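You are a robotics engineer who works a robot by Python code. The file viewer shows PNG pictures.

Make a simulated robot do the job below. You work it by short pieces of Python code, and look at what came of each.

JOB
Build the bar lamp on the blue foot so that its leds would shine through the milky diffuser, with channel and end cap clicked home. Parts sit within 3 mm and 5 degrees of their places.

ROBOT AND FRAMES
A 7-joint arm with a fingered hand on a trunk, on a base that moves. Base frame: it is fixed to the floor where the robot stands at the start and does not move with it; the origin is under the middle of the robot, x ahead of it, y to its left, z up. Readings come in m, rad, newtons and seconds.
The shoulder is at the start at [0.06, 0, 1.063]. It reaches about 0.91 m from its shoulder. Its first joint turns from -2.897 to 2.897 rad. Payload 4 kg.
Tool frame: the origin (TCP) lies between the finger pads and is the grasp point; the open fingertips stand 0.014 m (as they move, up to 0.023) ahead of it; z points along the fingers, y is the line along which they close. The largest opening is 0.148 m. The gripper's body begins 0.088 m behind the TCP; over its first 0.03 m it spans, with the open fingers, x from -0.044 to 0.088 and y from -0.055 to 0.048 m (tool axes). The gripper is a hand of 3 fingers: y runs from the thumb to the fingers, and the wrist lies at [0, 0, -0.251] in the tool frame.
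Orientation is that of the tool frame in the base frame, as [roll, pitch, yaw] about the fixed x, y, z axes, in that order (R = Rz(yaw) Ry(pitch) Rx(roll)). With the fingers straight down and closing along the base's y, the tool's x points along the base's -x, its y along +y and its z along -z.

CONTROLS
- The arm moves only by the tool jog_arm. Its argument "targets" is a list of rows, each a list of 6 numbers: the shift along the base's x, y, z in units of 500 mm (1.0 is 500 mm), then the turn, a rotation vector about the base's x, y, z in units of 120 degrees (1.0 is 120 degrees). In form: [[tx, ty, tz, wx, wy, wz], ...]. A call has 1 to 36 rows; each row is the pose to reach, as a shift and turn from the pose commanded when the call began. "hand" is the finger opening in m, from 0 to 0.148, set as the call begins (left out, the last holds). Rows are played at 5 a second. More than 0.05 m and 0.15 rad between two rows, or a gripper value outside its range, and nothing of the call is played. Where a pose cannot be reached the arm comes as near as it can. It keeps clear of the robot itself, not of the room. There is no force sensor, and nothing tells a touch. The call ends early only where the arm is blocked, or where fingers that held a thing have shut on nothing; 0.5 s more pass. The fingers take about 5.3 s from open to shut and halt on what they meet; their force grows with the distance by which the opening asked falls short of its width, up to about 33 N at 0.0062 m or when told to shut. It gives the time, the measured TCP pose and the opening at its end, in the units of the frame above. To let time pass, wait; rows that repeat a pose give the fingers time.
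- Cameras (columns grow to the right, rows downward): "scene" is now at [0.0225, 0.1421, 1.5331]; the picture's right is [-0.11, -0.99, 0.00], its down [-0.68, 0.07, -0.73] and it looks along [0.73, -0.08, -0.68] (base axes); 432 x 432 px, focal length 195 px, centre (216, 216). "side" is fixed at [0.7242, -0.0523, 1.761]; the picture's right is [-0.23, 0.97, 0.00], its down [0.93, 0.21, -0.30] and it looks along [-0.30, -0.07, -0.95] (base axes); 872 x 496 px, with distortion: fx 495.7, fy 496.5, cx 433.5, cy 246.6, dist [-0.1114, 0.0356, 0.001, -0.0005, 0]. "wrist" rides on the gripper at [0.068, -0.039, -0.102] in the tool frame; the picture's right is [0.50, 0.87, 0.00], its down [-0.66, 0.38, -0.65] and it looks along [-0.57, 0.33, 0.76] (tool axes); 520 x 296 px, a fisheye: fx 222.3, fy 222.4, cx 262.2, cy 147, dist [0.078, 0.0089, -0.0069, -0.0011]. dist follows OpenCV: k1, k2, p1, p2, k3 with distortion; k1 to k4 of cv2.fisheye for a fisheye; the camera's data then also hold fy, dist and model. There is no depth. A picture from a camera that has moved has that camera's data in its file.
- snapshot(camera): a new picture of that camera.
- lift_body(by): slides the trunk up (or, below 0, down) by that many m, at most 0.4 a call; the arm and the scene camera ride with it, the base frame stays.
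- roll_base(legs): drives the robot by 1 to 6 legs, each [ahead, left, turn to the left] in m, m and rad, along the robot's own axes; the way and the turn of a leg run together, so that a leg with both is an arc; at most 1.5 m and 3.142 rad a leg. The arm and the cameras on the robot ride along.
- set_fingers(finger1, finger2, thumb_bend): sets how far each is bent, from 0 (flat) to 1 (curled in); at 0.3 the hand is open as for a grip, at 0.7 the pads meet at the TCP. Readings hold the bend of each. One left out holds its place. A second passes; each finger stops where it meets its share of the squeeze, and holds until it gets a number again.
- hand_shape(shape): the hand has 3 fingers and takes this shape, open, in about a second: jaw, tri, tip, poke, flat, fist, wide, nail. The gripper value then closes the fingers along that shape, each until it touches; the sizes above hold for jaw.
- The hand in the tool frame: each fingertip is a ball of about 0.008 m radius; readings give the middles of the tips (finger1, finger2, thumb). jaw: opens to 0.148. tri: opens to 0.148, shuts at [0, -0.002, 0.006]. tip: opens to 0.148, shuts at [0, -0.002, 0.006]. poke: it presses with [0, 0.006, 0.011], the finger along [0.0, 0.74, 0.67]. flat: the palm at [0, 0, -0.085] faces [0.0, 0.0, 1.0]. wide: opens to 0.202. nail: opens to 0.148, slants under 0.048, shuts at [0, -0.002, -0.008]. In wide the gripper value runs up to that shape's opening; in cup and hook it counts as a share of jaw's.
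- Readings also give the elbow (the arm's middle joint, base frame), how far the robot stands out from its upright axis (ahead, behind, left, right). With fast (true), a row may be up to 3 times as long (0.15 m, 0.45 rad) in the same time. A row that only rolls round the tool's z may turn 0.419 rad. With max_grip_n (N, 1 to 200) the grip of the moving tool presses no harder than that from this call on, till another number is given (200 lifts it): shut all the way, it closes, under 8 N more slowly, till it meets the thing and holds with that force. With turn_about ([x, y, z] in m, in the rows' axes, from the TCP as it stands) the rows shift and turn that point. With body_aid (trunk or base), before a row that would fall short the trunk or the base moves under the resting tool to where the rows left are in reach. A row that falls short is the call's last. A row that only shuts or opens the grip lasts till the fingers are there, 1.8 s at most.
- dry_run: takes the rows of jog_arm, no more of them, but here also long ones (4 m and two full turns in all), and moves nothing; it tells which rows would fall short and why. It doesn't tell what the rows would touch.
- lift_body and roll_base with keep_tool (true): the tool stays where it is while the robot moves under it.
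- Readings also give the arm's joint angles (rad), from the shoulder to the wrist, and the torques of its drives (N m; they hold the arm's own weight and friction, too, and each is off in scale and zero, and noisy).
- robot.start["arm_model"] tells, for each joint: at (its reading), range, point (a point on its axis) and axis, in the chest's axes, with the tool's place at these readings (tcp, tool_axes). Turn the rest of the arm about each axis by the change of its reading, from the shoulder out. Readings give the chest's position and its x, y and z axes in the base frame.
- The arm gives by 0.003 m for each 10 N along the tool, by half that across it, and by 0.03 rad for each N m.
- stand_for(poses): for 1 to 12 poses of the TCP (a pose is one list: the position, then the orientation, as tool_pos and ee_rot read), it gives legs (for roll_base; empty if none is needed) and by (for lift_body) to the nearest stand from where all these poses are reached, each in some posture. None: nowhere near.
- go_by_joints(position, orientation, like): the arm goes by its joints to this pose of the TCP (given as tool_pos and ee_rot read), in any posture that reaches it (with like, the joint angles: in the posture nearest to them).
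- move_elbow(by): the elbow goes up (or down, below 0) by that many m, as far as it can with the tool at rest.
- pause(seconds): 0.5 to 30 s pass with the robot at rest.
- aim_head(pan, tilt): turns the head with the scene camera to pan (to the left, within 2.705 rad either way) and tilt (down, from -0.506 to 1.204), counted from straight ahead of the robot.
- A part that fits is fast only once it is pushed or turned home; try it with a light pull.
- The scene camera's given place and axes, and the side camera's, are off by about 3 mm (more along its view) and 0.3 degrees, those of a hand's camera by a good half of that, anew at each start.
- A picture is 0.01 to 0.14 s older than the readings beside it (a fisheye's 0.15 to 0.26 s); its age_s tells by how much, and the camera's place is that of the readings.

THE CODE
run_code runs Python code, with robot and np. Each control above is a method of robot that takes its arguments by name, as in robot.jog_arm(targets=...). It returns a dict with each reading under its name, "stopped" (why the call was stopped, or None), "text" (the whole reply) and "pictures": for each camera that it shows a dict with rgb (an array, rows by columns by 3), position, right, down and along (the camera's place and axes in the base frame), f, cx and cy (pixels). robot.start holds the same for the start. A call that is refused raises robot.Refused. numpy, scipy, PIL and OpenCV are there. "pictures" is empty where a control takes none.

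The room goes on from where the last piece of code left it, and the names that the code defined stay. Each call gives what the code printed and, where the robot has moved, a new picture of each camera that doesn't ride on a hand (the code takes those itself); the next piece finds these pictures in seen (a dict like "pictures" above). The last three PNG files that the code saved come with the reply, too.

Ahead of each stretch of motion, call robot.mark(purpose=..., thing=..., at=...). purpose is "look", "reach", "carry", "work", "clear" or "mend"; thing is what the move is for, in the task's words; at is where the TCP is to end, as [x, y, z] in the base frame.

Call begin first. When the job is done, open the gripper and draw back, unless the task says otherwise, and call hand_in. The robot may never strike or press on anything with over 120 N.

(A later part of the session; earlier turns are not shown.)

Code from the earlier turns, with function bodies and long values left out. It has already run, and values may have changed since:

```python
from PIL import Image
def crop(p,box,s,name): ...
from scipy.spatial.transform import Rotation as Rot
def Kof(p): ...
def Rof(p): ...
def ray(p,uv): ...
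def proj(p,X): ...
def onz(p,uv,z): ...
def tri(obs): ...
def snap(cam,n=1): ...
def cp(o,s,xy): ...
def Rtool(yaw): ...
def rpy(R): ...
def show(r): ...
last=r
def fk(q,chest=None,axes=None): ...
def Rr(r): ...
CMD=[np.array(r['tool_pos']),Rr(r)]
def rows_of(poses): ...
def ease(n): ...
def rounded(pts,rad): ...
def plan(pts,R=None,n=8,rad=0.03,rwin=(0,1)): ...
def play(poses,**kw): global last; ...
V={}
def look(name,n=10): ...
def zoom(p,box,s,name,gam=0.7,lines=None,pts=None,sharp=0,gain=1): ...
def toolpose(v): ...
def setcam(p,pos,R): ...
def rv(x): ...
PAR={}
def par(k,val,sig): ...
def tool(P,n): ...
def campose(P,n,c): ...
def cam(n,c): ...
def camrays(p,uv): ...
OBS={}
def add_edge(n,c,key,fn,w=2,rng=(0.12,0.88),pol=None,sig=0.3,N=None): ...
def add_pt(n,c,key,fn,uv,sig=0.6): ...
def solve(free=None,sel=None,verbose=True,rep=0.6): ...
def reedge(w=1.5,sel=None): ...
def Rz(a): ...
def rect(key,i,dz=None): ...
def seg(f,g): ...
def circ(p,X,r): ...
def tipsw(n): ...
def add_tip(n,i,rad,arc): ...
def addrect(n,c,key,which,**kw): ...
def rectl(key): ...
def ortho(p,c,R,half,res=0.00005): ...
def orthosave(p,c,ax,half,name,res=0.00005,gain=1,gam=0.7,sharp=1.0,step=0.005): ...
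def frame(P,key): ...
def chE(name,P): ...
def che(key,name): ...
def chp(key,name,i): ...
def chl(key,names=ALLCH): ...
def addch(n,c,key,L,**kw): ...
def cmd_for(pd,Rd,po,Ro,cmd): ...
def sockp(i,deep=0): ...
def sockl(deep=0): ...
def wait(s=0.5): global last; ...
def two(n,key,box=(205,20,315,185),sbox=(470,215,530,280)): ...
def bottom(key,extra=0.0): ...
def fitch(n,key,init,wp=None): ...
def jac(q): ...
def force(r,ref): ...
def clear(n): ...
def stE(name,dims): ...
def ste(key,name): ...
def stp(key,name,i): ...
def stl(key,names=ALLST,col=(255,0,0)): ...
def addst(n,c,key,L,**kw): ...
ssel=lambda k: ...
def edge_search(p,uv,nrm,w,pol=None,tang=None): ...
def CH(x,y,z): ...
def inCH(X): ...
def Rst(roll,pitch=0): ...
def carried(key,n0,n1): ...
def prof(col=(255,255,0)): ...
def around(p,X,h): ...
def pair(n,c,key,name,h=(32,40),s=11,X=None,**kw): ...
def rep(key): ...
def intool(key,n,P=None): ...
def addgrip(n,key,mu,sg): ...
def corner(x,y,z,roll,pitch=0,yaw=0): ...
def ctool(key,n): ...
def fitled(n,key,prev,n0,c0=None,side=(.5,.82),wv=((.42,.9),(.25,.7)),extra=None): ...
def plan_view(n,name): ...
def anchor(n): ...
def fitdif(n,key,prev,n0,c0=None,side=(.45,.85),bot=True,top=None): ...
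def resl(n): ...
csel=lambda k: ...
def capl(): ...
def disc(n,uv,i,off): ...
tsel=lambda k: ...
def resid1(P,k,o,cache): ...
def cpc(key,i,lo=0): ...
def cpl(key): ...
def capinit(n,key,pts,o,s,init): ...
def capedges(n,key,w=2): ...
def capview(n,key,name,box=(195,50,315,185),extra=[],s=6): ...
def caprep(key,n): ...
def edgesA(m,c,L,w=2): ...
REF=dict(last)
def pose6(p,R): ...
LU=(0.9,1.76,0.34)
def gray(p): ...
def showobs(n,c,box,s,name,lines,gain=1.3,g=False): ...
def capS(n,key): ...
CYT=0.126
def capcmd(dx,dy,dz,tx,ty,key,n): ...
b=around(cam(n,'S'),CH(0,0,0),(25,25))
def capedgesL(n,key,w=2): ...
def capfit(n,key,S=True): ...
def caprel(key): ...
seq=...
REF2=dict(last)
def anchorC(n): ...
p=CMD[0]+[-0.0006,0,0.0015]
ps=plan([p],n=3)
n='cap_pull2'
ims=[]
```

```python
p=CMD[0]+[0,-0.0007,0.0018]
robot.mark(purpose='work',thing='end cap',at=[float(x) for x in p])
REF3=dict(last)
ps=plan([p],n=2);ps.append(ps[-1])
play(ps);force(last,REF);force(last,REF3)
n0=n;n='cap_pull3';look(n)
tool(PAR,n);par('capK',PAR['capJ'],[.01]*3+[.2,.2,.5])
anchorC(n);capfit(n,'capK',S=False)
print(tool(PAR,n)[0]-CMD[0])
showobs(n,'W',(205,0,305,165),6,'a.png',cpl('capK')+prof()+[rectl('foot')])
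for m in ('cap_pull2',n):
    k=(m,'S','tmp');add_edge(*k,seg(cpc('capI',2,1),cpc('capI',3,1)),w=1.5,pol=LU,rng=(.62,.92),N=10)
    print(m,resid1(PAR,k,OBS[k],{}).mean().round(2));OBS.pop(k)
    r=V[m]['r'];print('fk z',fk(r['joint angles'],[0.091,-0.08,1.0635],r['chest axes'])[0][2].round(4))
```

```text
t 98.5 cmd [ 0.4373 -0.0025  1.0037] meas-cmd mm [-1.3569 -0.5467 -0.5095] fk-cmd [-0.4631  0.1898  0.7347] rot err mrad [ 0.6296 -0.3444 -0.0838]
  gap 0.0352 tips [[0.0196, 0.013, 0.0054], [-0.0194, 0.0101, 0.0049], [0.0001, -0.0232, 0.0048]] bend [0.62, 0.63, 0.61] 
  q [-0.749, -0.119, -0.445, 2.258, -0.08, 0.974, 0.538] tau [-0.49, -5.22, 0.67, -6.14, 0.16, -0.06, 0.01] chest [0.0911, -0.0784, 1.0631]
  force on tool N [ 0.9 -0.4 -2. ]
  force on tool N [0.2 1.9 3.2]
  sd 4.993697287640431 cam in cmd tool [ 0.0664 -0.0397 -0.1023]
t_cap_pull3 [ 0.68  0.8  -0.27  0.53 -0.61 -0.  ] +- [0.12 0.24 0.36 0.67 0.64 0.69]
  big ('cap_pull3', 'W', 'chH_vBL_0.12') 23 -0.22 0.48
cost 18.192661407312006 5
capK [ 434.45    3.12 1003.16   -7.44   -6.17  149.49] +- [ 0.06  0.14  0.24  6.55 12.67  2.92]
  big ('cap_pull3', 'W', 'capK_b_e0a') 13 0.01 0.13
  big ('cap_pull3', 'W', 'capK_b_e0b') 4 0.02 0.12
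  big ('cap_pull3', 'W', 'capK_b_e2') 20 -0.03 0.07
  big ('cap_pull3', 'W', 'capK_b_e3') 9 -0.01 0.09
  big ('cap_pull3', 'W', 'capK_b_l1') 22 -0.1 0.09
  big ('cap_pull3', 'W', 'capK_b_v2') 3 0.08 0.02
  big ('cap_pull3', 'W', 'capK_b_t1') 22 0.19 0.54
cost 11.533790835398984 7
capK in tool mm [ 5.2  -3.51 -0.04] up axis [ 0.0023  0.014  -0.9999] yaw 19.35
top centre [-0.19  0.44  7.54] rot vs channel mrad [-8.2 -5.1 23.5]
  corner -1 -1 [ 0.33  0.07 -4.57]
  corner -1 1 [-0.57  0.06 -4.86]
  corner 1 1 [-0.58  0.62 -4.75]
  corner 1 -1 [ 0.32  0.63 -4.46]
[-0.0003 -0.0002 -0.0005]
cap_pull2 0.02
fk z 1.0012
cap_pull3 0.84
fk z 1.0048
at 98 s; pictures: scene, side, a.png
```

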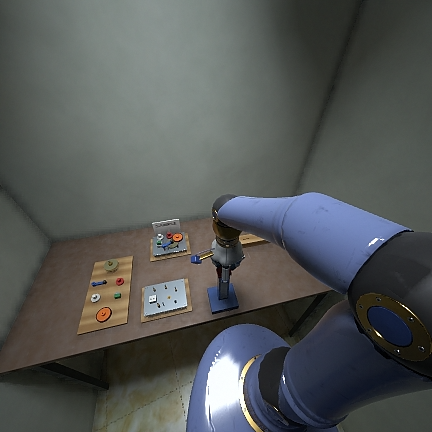

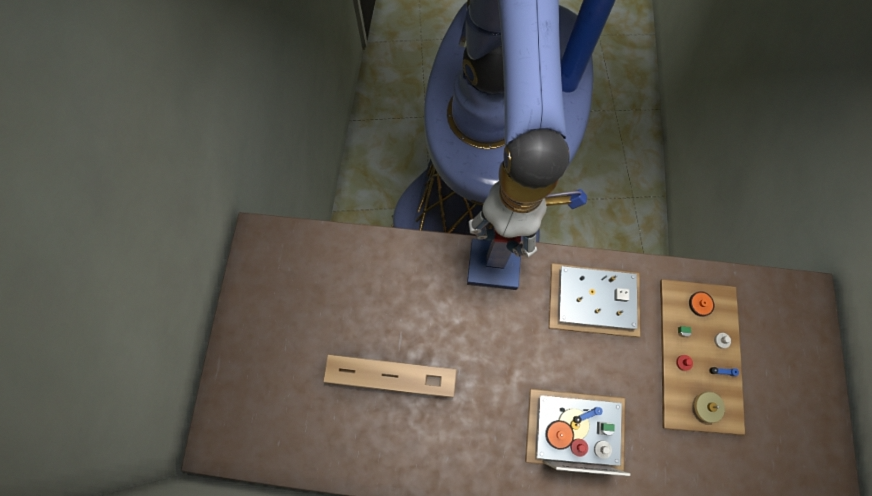

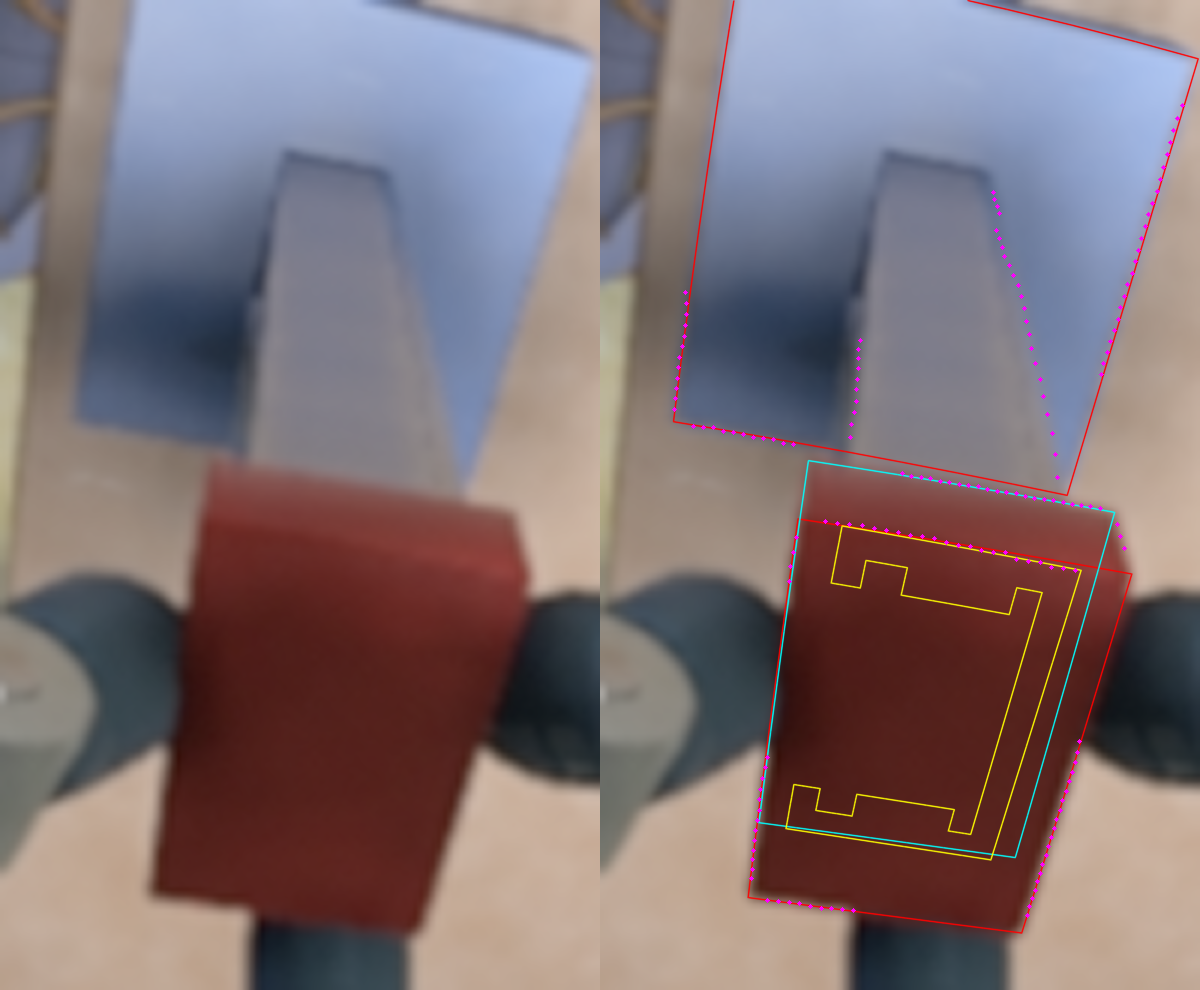

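```python
p,R=capcmd(0,0,16,0,0,'capK',n)
print((p-CMD[0])*1e3,Rot.from_matrix(R@CMD[1].T).as_rotvec())
robot.mark(purpose='mend',thing='end cap',at=[float(x) for x in p])
ps=plan([p],R,n=5);ps.append(ps[-1])
play(ps);force(last,REF);force(last,REF2);REFUP=dict(last)
n0=n;n='cap_hov2';look(n)
tool(PAR,n);par('capL',carried('capK',n0,n),[.01]*3+[.2,.2,.5])
anchorC(n)
addch(n,'W','chH',[('tL',.1,.6)],sig=0.3,w=2,pol=LU)
k=(n,'W','chH_tL_0.10');print('channel top edge residual px',resid1(PAR,k,OBS[k],{}).mean() if k in OBS else None)
capfit(n,'capL',S=False)
print(tool(PAR,n)[0]-CMD[0])
showobs(n,'W',(205,0,305,165),6,'a.png',cpl('capL')+prof()+[rectl('foot')])
showobs(n,'S',b,14,'b.png',cpl('capL')+prof(),gain=2)
for m in ('cap_p1','cap_p2','cap_pull','cap_pull2','cap_pull3'): print(m,end='');force(V[m]['r'],REFUP)
```

```text
[ 0.1456 -0.4585 20.6032] [ 0.0075  0.0061 -0.0235]
t 99.9 cmd [ 0.4374 -0.0029  1.0243] meas-cmd mm [-2.0024  0.9117  1.1873] fk-cmd [-1.9157  0.6025  0.8333] rot err mrad [ 2.119  -2.1655 -0.6157]
  gap 0.0346 tips [[0.0196, 0.013, 0.0054], [-0.0194, 0.0101, 0.0049], [0.0001, -0.0232, 0.0048]] bend [0.62, 0.63, 0.61] 
  q [-0.742, -0.15, -0.436, 2.215, -0.077, 1.051, 0.559] tau [-0.37, -4.54, 0.61, -6.23, 0.05, 0.03, 0.01] chest [0.0911, -0.0783, 1.063]
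  force on tool N [ 0.7  0.2 -1.4]
  force on tool N [-0.2 -0.  -0.4]
  sd 2.75491564637772 cam in cmd tool [ 0.0671 -0.0398 -0.1034]
t_cap_hov2 [ 0.06  0.31 -0.28  0.34 -0.21  0.  ] +- [0.15 0.25 0.37 0.67 0.65 0.69]
  big ('cap_hov2', 'W', 'chH_vBL_0.12') 24 0.19 0.61
  big ('cap_hov2', 'W', 'chH_vFL_0.12') 4 -0.26 0.76
cost 23.59015491878261 5
channel top edge residual px -0.7180093829518692
capL [ 433.58    4.29 1025.74    8.77   33.78  154.91] +- [ 0.06  0.16  0.26  6.76 13.92  2.86]
  big ('cap_hov2', 'W', 'capL_b_e0a') 13 0.05 0.14
  big ('cap_hov2', 'W', 'capL_b_e0b') 4 0.04 0.1
  big ('cap_hov2', 'W', 'capL_b_e2') 20 0.0 0.09
  big ('cap_hov2', 'W', 'capL_b_e3') 9 -0.05 0.17
  big ('cap_hov2', 'W', 'capL_b_l1') 22 -0.27 0.6
  big ('cap_hov2', 'W', 'capL_b_v2') 3 0.14 0.17
  big ('cap_hov2', 'W', 'capL_b_t1') 23 0.21 0.49
cost 28.50492412943627 7
capL in tool mm [ 5.97 -3.94 -0.63] up axis [ 0.0025  0.0493 -0.9988] yaw 21.01
top centre [-0.91  1.71 30.12] rot vs channel mrad [13.4 32.2 28.9]
  corner -1 -1 [-0.75  1.54 18.03]
  corner -1 1 [-1.83  1.52 18.52]
  corner 1 1 [-1.86  2.2  17.82]
  corner 1 -1 [-0.77  2.22 17.33]
[-0.0012  0.0005  0.0008]
cap_p1  force on tool N [-0.5 -3.2 10. ]
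cap_p2  force on tool N [-4.2 -1.  20.2]
cap_pull  force on tool N [-1.  -3.1 -2.5]
cap_pull2  force on tool N [-0.1 -2.5 -3.6]
cap_pull3  force on tool N [ 0.1 -0.5 -0.4]
at 100 s; pictures: scene, side, a.png, b.png
```

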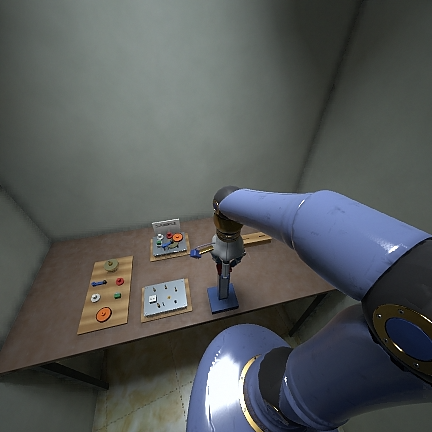

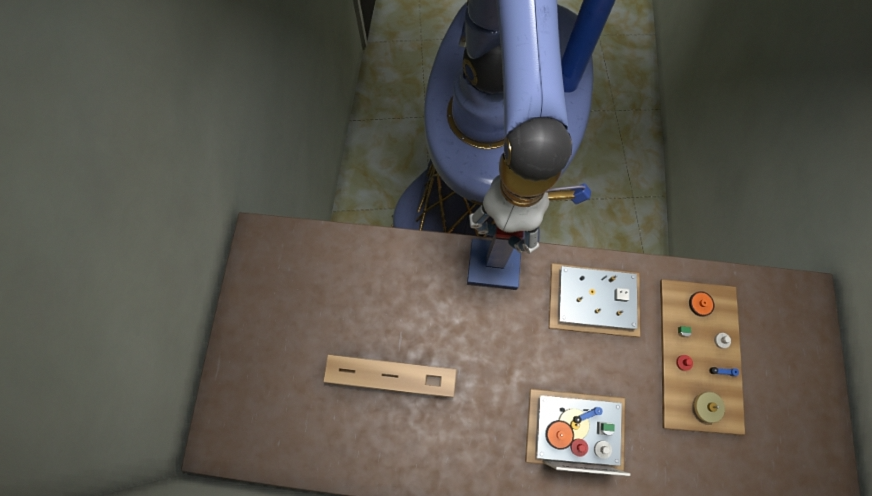

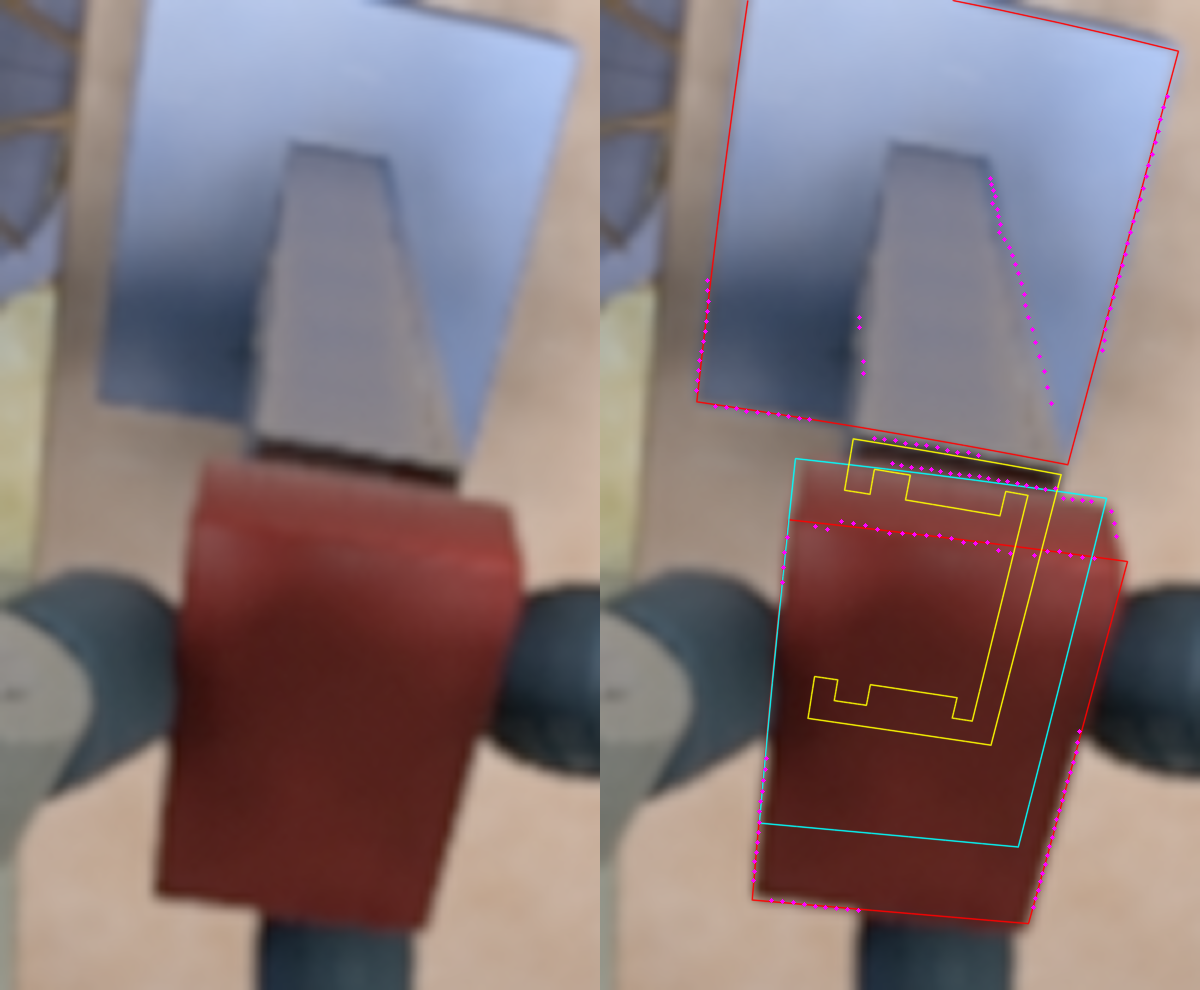

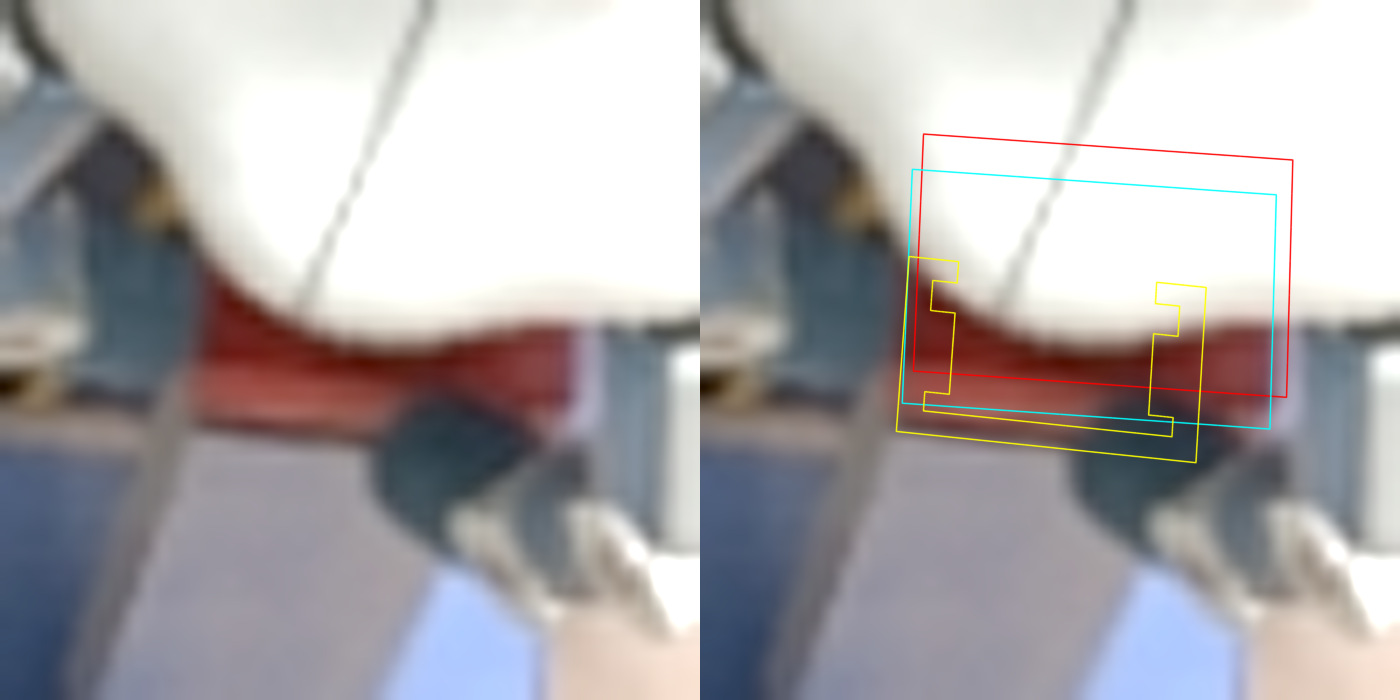

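```python
add_edge(n,'W','capL_b_l1',seg(cpc('capL',1,1),cpc('capL',2,1)),w=1.5,pol=LU,rng=(.87,.96),sig=.25)
OBS.pop((n,'W','capL_b_t1'));capS(n,'capL')
par('capL',carried('capK','cap_pull3',n),[.002,.002,.0006,.02,.02,.1])
solve(['capL'],lambda k:k[0]==n and k[2].startswith('cap'),rep=0.3);caprep('capL',n);caprel('capL')
def in_at(key,m,n):
    q,Q=intool(key,m);tp,tR=tool(PAR,n);return pose6(tp+tR@q,tR@Q)
v=0.6*PAR['capL']+0.4*in_at('capK','cap_pull3',n)
v[:3]+=0.6*(np.array([-.0005,-.0001,-.0001])-(tool(PAR,n)[0]-CMD[0]))
par('capM',v,[.01]*3+[.2,.2,.5]);caprel('capM')
seq2=[(-1.3,1.2,16,-.01,0),(-1.4,1.4,11,-.03,-.035),(-1.5,1.5,5.5,-.05,-.07)]+seq
ps=[capcmd(*s,'capM',n) for s in seq2];ps.append(ps[-1])
print(ps[-1][0],V['cap_o2']['cmd'][0],V['cap_pull3']['cmd'][0])
robot.mark(purpose='mend',thing='end cap',at=[float(x) for x in ps[-1][0]])
play(ps);force(last,REFUP);force(last,REF2)
n0=n;n='cap_o3';look(n)
tool(PAR,n);par('capN',carried('capM',n0,n),[.01]*3+[.2,.2,.5])
anchorC(n);capfit(n,'capN',S=False)
print(tool(PAR,n)[0]-CMD[0])
showobs(n,'W',(205,0,305,165),6,'a.png',cpl('capN')+prof()+[rectl('foot')])
showobs(n,'S',b,14,'b.png',cpl('capN')+prof(),gain=2)
```

```text
capL [ 433.65    3.7  1025.01   -5.29  -11.01  154.38] +- [ 0.05  0.11  0.25 12.31 12.71  2.9 ]
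  big ('cap_hov2', 'S', 'capL_b_s1') 7 -0.49 0.86
cost 33.94842038467399 8
capL in tool mm [ 5.41 -3.76  0.09] up axis [ 0.0069  0.0025 -1.    ] yaw 20.97
top centre [-0.91  1.12 29.39] rot vs channel mrad [ -6.8 -10.2  28.4]
  corner -1 -1 [-0.24  0.71 17.2 ]
  corner -1 1 [-1.32  0.7  16.96]
  corner 1 1 [-1.33  1.36 17.18]
  corner 1 -1 [-0.25  1.38 17.42]
top centre [-0.46  0.58 28.89] rot vs channel mrad [-3.4 -6.5 17.1]
  corner -1 -1 [-0.04  0.33 16.68]
  corner -1 1 [-0.72  0.32 16.56]
  corner 1 1 [-0.73  0.74 16.7 ]
  corner 1 -1 [-0.05  0.75 16.82]
[ 0.4379 -0.0035  1.003 ] [ 0.4379 -0.0015  1.0046] [ 0.4373 -0.0025  1.0037]
t 103.0 cmd [ 0.4379 -0.0035  1.003 ] meas-cmd mm [-1.1604  0.656   1.0167] fk-cmd [-1.3382  0.5963  1.1339] rot err mrad [ 1.9733 -2.4565 -1.4994]
  gap 0.0345 tips [[0.0196, 0.013, 0.0054], [-0.0194, 0.0101, 0.0049], [0.0001, -0.0232, 0.0048]] bend [0.62, 0.63, 0.61] 
  q [-0.719, -0.112, -0.431, 2.253, -0.058, 0.981, 0.553] tau [0.04, -5.46, 0.28, -5.65, 0.1, -0.12, -0.02] chest [0.0911, -0.0783, 1.063]
  force on tool N [-0.   0.1  0.5]
  force on tool N [-0.3  0.1  0.2]
  sd 4.241196215269924 cam in cmd tool [ 0.0668 -0.0402 -0.1028]
t_cap_o3 [ 0.49 -0.57  0.21 -0.28 -0.25  0.06] +- [0.11 0.24 0.36 0.67 0.64 0.69]
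  big ('cap_o3', 'W', 'chH_vBL_0.12') 17 0.04 0.48
cost 10.848322689773209 5
capN [ 434.74    1.9  1003.93    1.17  -12.32  115.66] +- [ 0.05  0.13  0.24  6.71 13.38  2.9 ]
  big ('cap_o3', 'W', 'capN_b_e0a') 13 0.04 0.12
  big ('cap_o3', 'W', 'capN_b_e0b') 4 0.01 0.08
  big ('cap_o3', 'W', 'capN_b_e2') 20 0.03 0.07
  big ('cap_o3', 'W', 'capN_b_e3') 9 -0.03 0.13
  big ('cap_o3', 'W', 'capN_b_l1') 22 -0.1 0.06
  big ('cap_o3', 'W', 'capN_b_v2') 3 0.03 0.05
  big ('cap_o3', 'W', 'capN_b_t1') 21 0.14 0.58
cost 10.927293430380578 7
capN in tool mm [ 5.24 -3.8   0.02] up axis [ 0.0003 -0.0038 -1.    ] yaw 19.82
top centre [-0.05 -0.8   8.31] rot vs channel mrad [ -0.3 -12.4 -10.3]
  corner -1 -1 [-0.04 -0.72 -4.02]
  corner -1 1 [ 0.25 -0.72 -4.03]
  corner 1 1 [ 0.25 -0.9  -3.75]
  corner 1 -1 [-0.04 -0.9  -3.74]
[-0.0006 -0.0006  0.001 ]
at 103 s; pictures: scene, side, a.png, b.png
```

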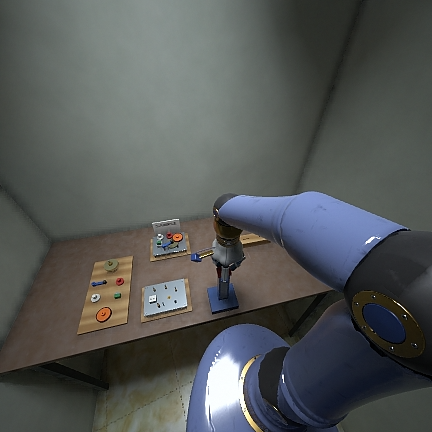

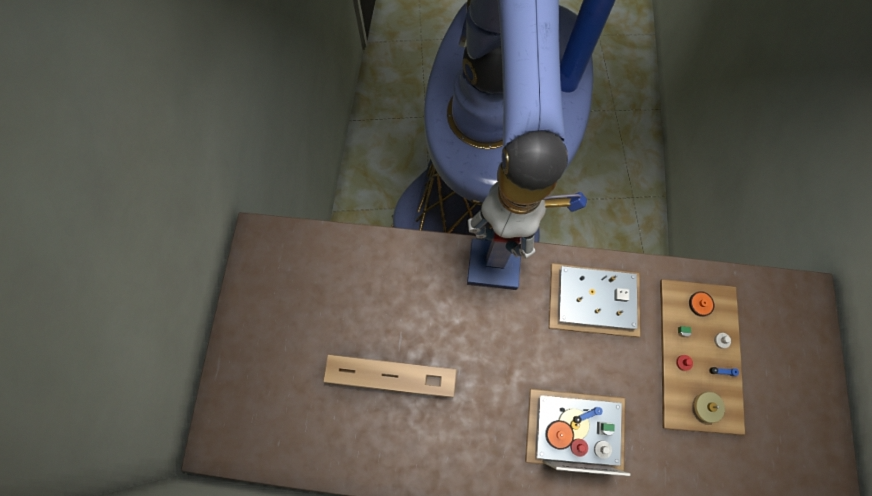

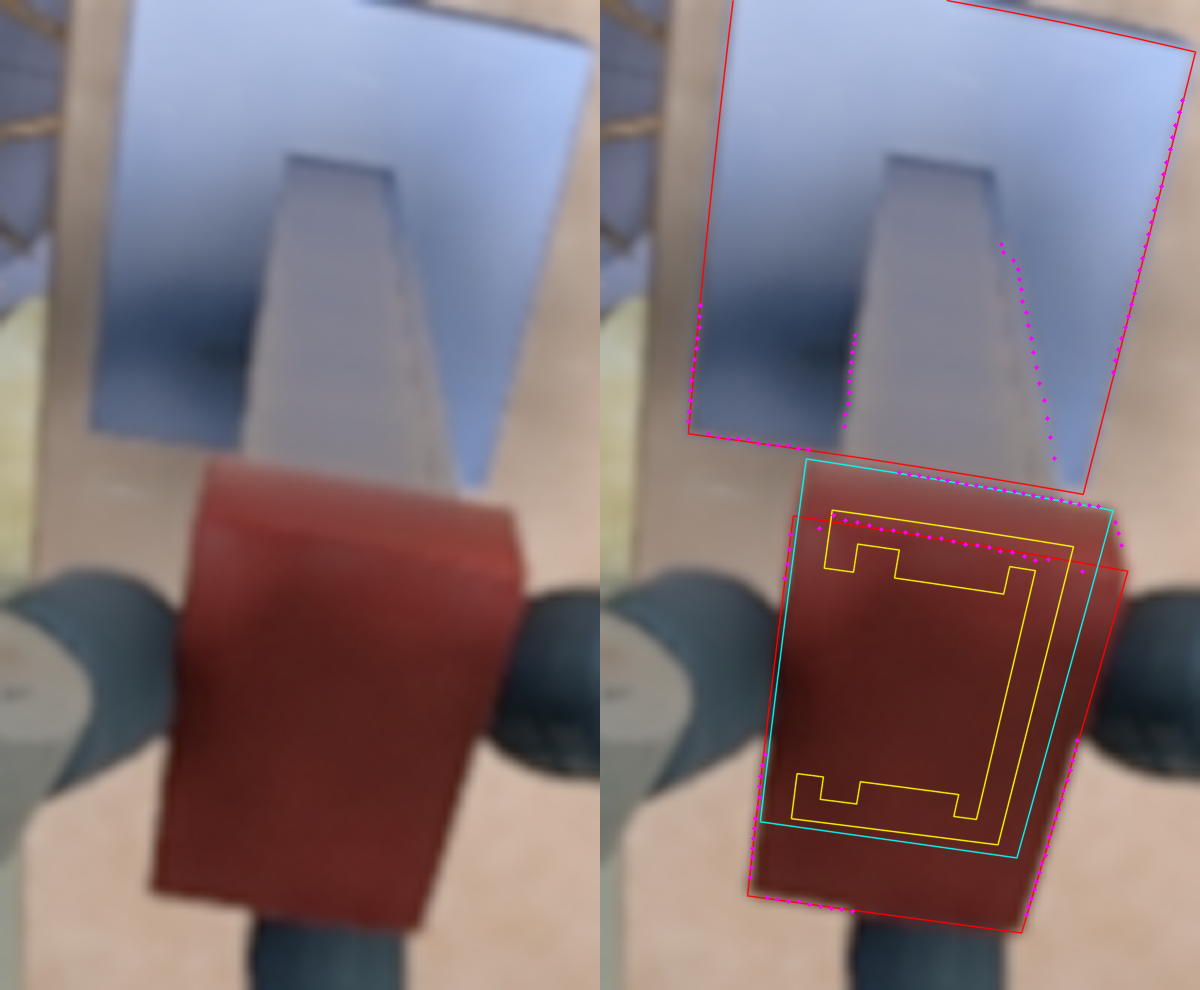

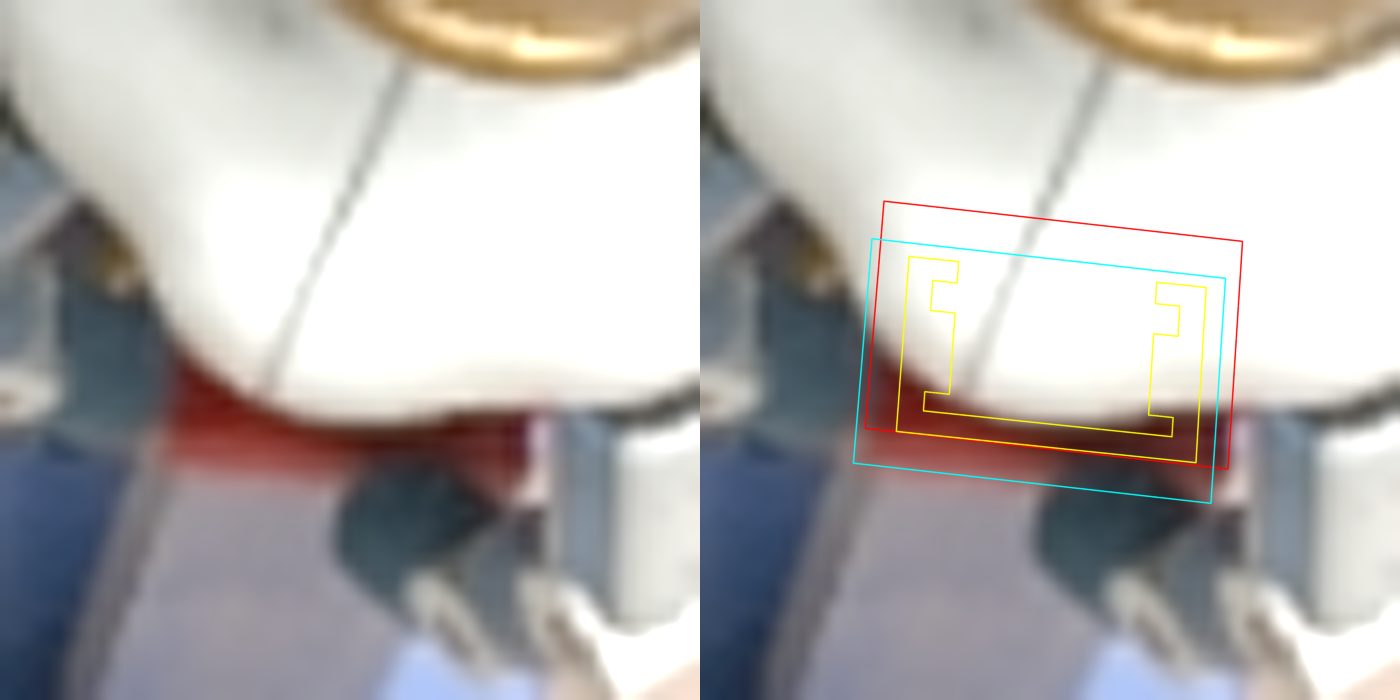

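```python
REF4=dict(last)
p=CMD[0]+[0,0,-0.0192]
robot.mark(purpose='work',thing='end cap',at=[float(x) for x in p])
ps=plan([p],n=9);ps+=[ps[-1]]
play(ps,max_grip_n=30);force(last,REF4)
def capcheck(name,key,init):
    global n
    n=name;look(n)
    tool(PAR,n);par(key,init,[.01]*3+[.2,.2,.5])
    anchorC(n);capfit(n,key,S=False)
    print('tool-cmd',tool(PAR,n)[0]-CMD[0])
    k=(n,'S','tmp');add_edge(*k,seg(cpc('capI',2,1),cpc('capI',3,1)),w=1.5,pol=LU,rng=(.62,.92),N=10)
    if k in OBS: print('side edge px',resid1(PAR,k,OBS[k],{}).mean().round(2));OBS.pop(k)
    r=V[n]['r'];print('fk z',fk(r['joint angles'],[0.091,-0.08,1.0635],r['chest axes'])[0][2].round(4))
    showobs(n,'W',(205,0,305,165),6,'a.png',cpl(key)+prof()+[rectl('foot')])
    showobs(n,'S',b,14,'b.png',cpl(key)+prof(),gain=2)
capcheck('cap_p3','capO',PAR['capN']+[0,0.0008,-.0045,0,0,0])
```

```text
t 105.0 cmd [ 0.4379 -0.0035  0.9838] meas-cmd mm [-2.1604 -1.744  10.0167] fk-cmd [-1.6832 -2.9617 10.1926] rot err mrad [ 2.493  -4.6313 -1.5069]
  gap 0.036 tips [[0.0134, 0.0147, 0.0018], [-0.0141, 0.0095, 0.0005], [0.0003, -0.0207, 0.0035]] bend [0.66, 0.67, 0.61] 
  q [-0.714, -0.094, -0.435, 2.274, -0.051, 0.942, 0.539] tau [-2.5, 1.43, 2.18, 1.12, 1.54, -1.33, 0.05] chest [0.0902, -0.0808, 1.0631]
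  force on tool N [-2.5 -8.5 29.4]
  sd 4.896543837616718 cam in cmd tool [ 0.065  -0.0405 -0.1118]
t_cap_p3 [ 0.07  0.2  -0.25  0.32 -0.09 -0.09] +- [0.12 0.24 0.36 0.67 0.64 0.69]
  big ('cap_p3', 'W', 'chH_vBL_0.12') 16 0.45 0.18
  big ('cap_p3', 'W', 'chH_vFL_0.12') 11 -0.17 0.46
cost 13.96390546586128 5
capO [434.73   3.21 999.88   9.15  19.62 123.68] +- [ 0.05  0.13  0.24  7.24 12.45  2.76]
  big ('cap_p3', 'W', 'capO_b_e0a') 14 0.01 0.14
  big ('cap_p3', 'W', 'capO_b_e0b') 5 -0.01 0.08
  big ('cap_p3', 'W', 'capO_b_e2') 20 -0.21 0.48
  big ('cap_p3', 'W', 'capO_b_e3') 10 -0.08 0.43
  big ('cap_p3', 'W', 'capO_b_l1') 23 -0.07 0.1
  big ('cap_p3', 'W', 'capO_b_v2') 3 0.14 0.09
  big ('cap_p3', 'W', 'capO_b_t1') 22 0.01 0.75
cost 38.26444591353227 7
capO in tool mm [ 8.03 -3.23 -6.54] up axis [ 0.0014  0.0314 -0.9995] yaw 20.29
top centre [0.1  0.5  4.26] rot vs channel mrad [11.5 18.3 -2.3]
  corner -1 -1 [-0.13  0.64 -7.94]
  corner -1 1 [-0.11  0.64 -7.54]
  corner 1 1 [-0.12  0.63 -7.94]
  corner 1 -1 [-0.13  0.64 -8.35]
tool-cmd [-0.0017 -0.0019  0.0095]
side edge px 0.29
fk z 0.9944
at 105 s; pictures: scene, side, a.png, b.png
```

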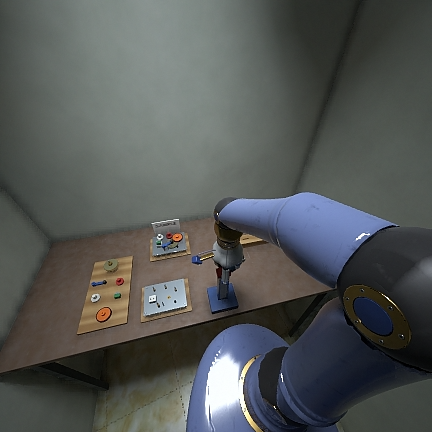

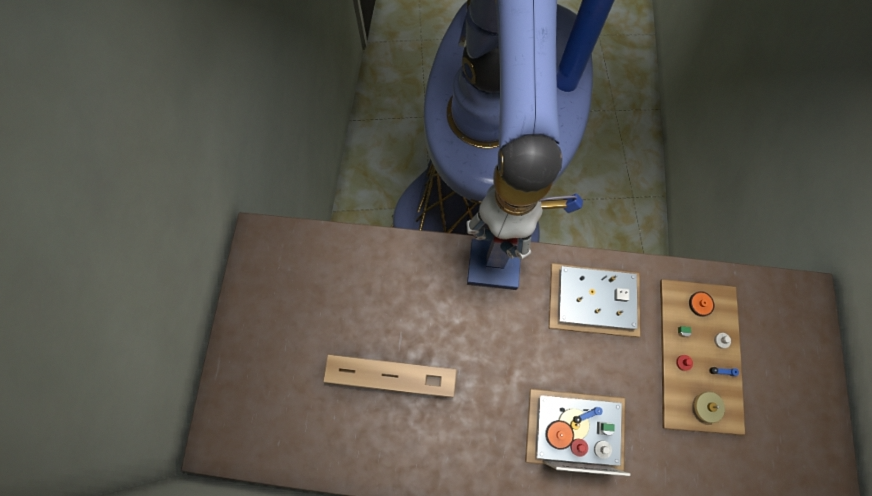

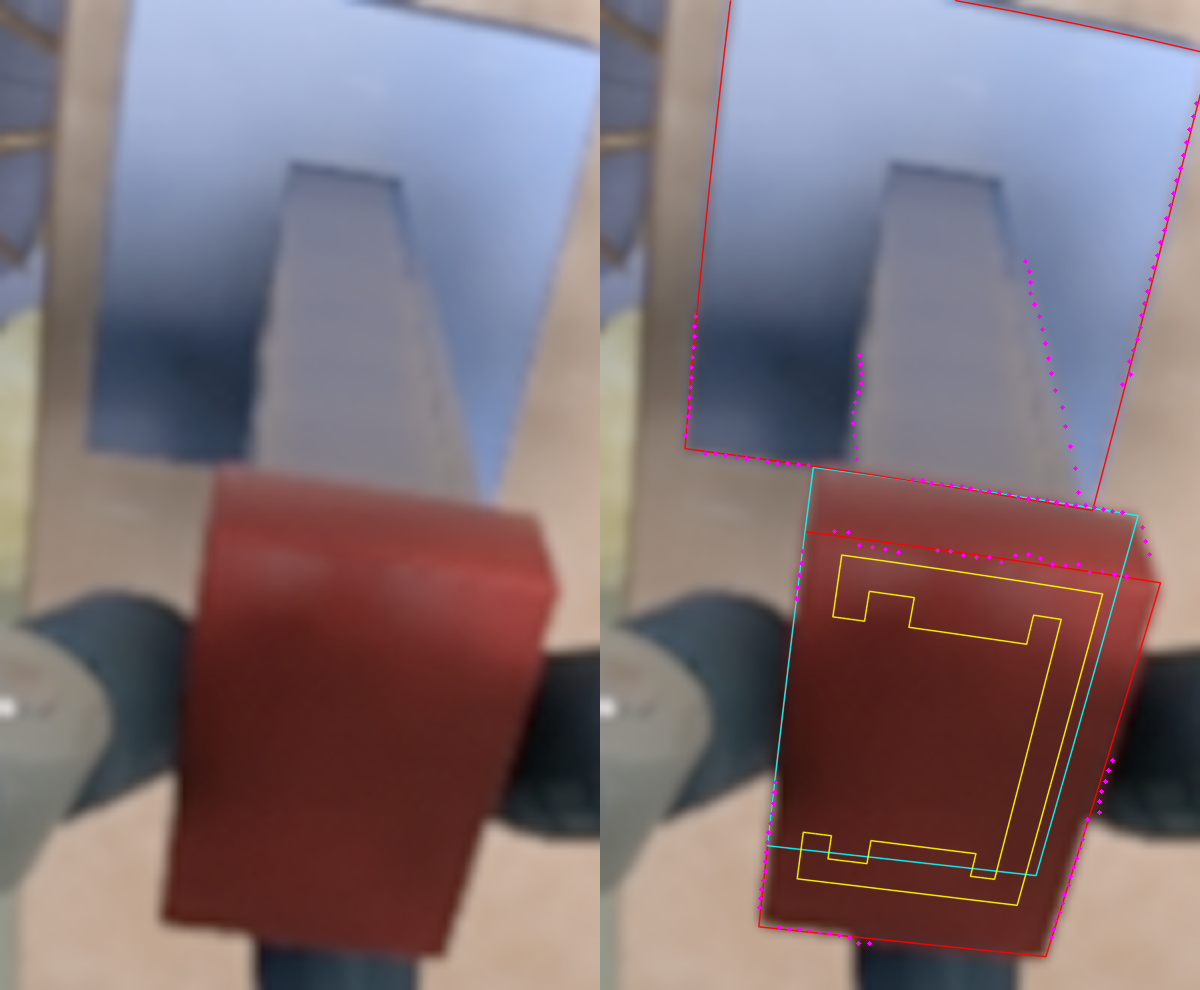

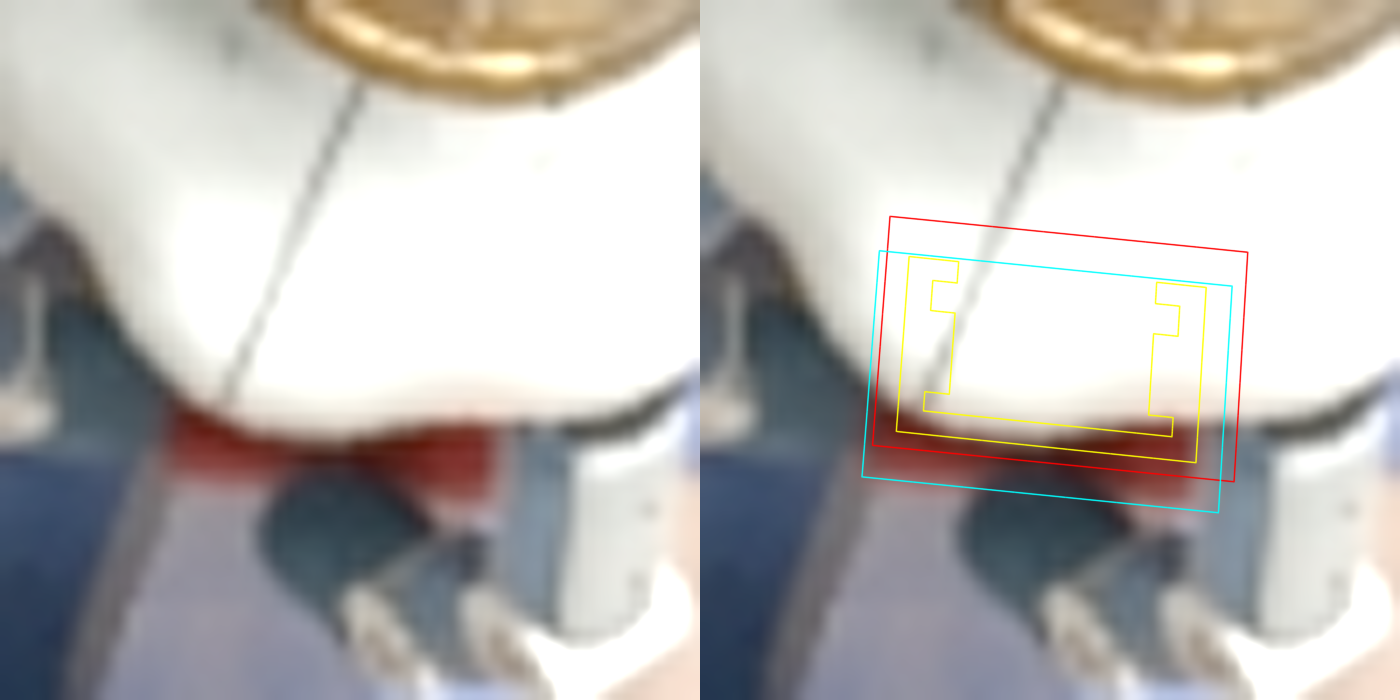

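```python
p=np.r_[CMD[0][:2],0.9937]
robot.mark(purpose='work',thing='end cap',at=[float(x) for x in p])
ps=plan([p],n=5);ps+=[ps[-1]]
play(ps,max_grip_n=9);force(last,REF4);force(last,REFUP)
def capedgesL(n,key,w=2):
    E=lambda nm,a,b,pol=LU,**kw:add_edge(n,'W',key+nm,seg(cpc(key,*a),cpc(key,*b)),w=w,pol=pol,**kw)
    E('_b_e0a',(0,0),(1,0),rng=(.06,.38),sig=.2);E('_b_e0b',(0,0),(1,0),rng=(.86,.96),sig=.25)
    E('_b_e2',(2,0),(3,0),rng=(.6,.94),sig=.2);E('_b_e3',(3,0),(0,0),rng=(.7,.93),sig=.2)
    E('_b_l1',(1,1),(2,1),rng=(.3,.95),sig=.25);E('_b_v2',(2,1),(2,0),rng=(.2,.6),sig=0.25);E('_b_t1',(1,0),(2,0),pol=(2,4,1),rng=(.08,.9),sig=.3)
capcheck('cap_e1','capP',PAR['capO'])
```

```text
t 106.3 cmd [ 0.4379 -0.0035  0.9937] meas-cmd mm [-1.5604 -1.344   2.1   ] fk-cmd [-1.7025 -1.4076  3.5569] rot err mrad [ 0.0255 -2.0024 -1.4974]
  gap 0.0348 tips [[0.0138, 0.0144, 0.0037], [-0.0162, 0.0093, 0.0018], [-0.0005, -0.0225, 0.0049]] bend [0.64, 0.65, 0.61] 
  q [-0.712, -0.098, -0.431, 2.267, -0.054, 0.956, 0.545] tau [-1.92, -3.87, 1.96, -4.52, 1.15, -0.87, 0.04] chest [0.0906, -0.0791, 1.0637]
  force on tool N [-1.2 -6.1  7.6]
  force on tool N [-1.2 -6.   8.1]
  sd 4.067636636037749 cam in cmd tool [ 0.065  -0.0399 -0.104 ]
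t_cap_e1 [ 0.56  0.34 -0.2   0.34 -0.22 -0.11] +- [0.11 0.24 0.36 0.67 0.64 0.69]
  big ('cap_e1', 'W', 'chH_vBL_0.12') 19 0.17 0.66
cost 14.28361324120441 5
capP [ 434.7     3.19 1000.29   33.42   39.61  126.03] +- [ 0.05  0.13  0.24  6.59 11.08  2.61]
  big ('cap_e1', 'W', 'capP_b_e0a') 12 -0.01 0.11
  big ('cap_e1', 'W', 'capP_b_e0b') 5 0.02 0.1
  big ('cap_e1', 'W', 'capP_b_e2') 12 -0.02 0.05
  big ('cap_e1', 'W', 'capP_b_e3') 7 -0.0 0.14
  big ('cap_e1', 'W', 'capP_b_l1') 23 -0.04 0.19
  big ('cap_e1', 'W', 'capP_b_v2') 3 0.03 0.06
  big ('cap_e1', 'W', 'capP_b_t1') 21 -0.04 0.7
cost 15.413369064791727 7
capP in tool mm [ 7.6  -4.19 -4.83] up axis [-0.0205  0.0545 -0.9983] yaw 20.43
top centre [0.07 0.49 4.66] rot vs channel mrad [38.1 35.1  0. ]
  corner -1 -1 [-0.32  0.93 -7.81]
  corner -1 1 [-0.37  0.91 -6.46]
  corner 1 1 [-0.38  0.97 -7.23]
  corner 1 -1 [-0.34  0.99 -8.58]
tool-cmd [-0.0008 -0.0017  0.0018]
side edge px 0.52
fk z 0.9971
at 106 s; pictures: scene, side, a.png, b.png
```

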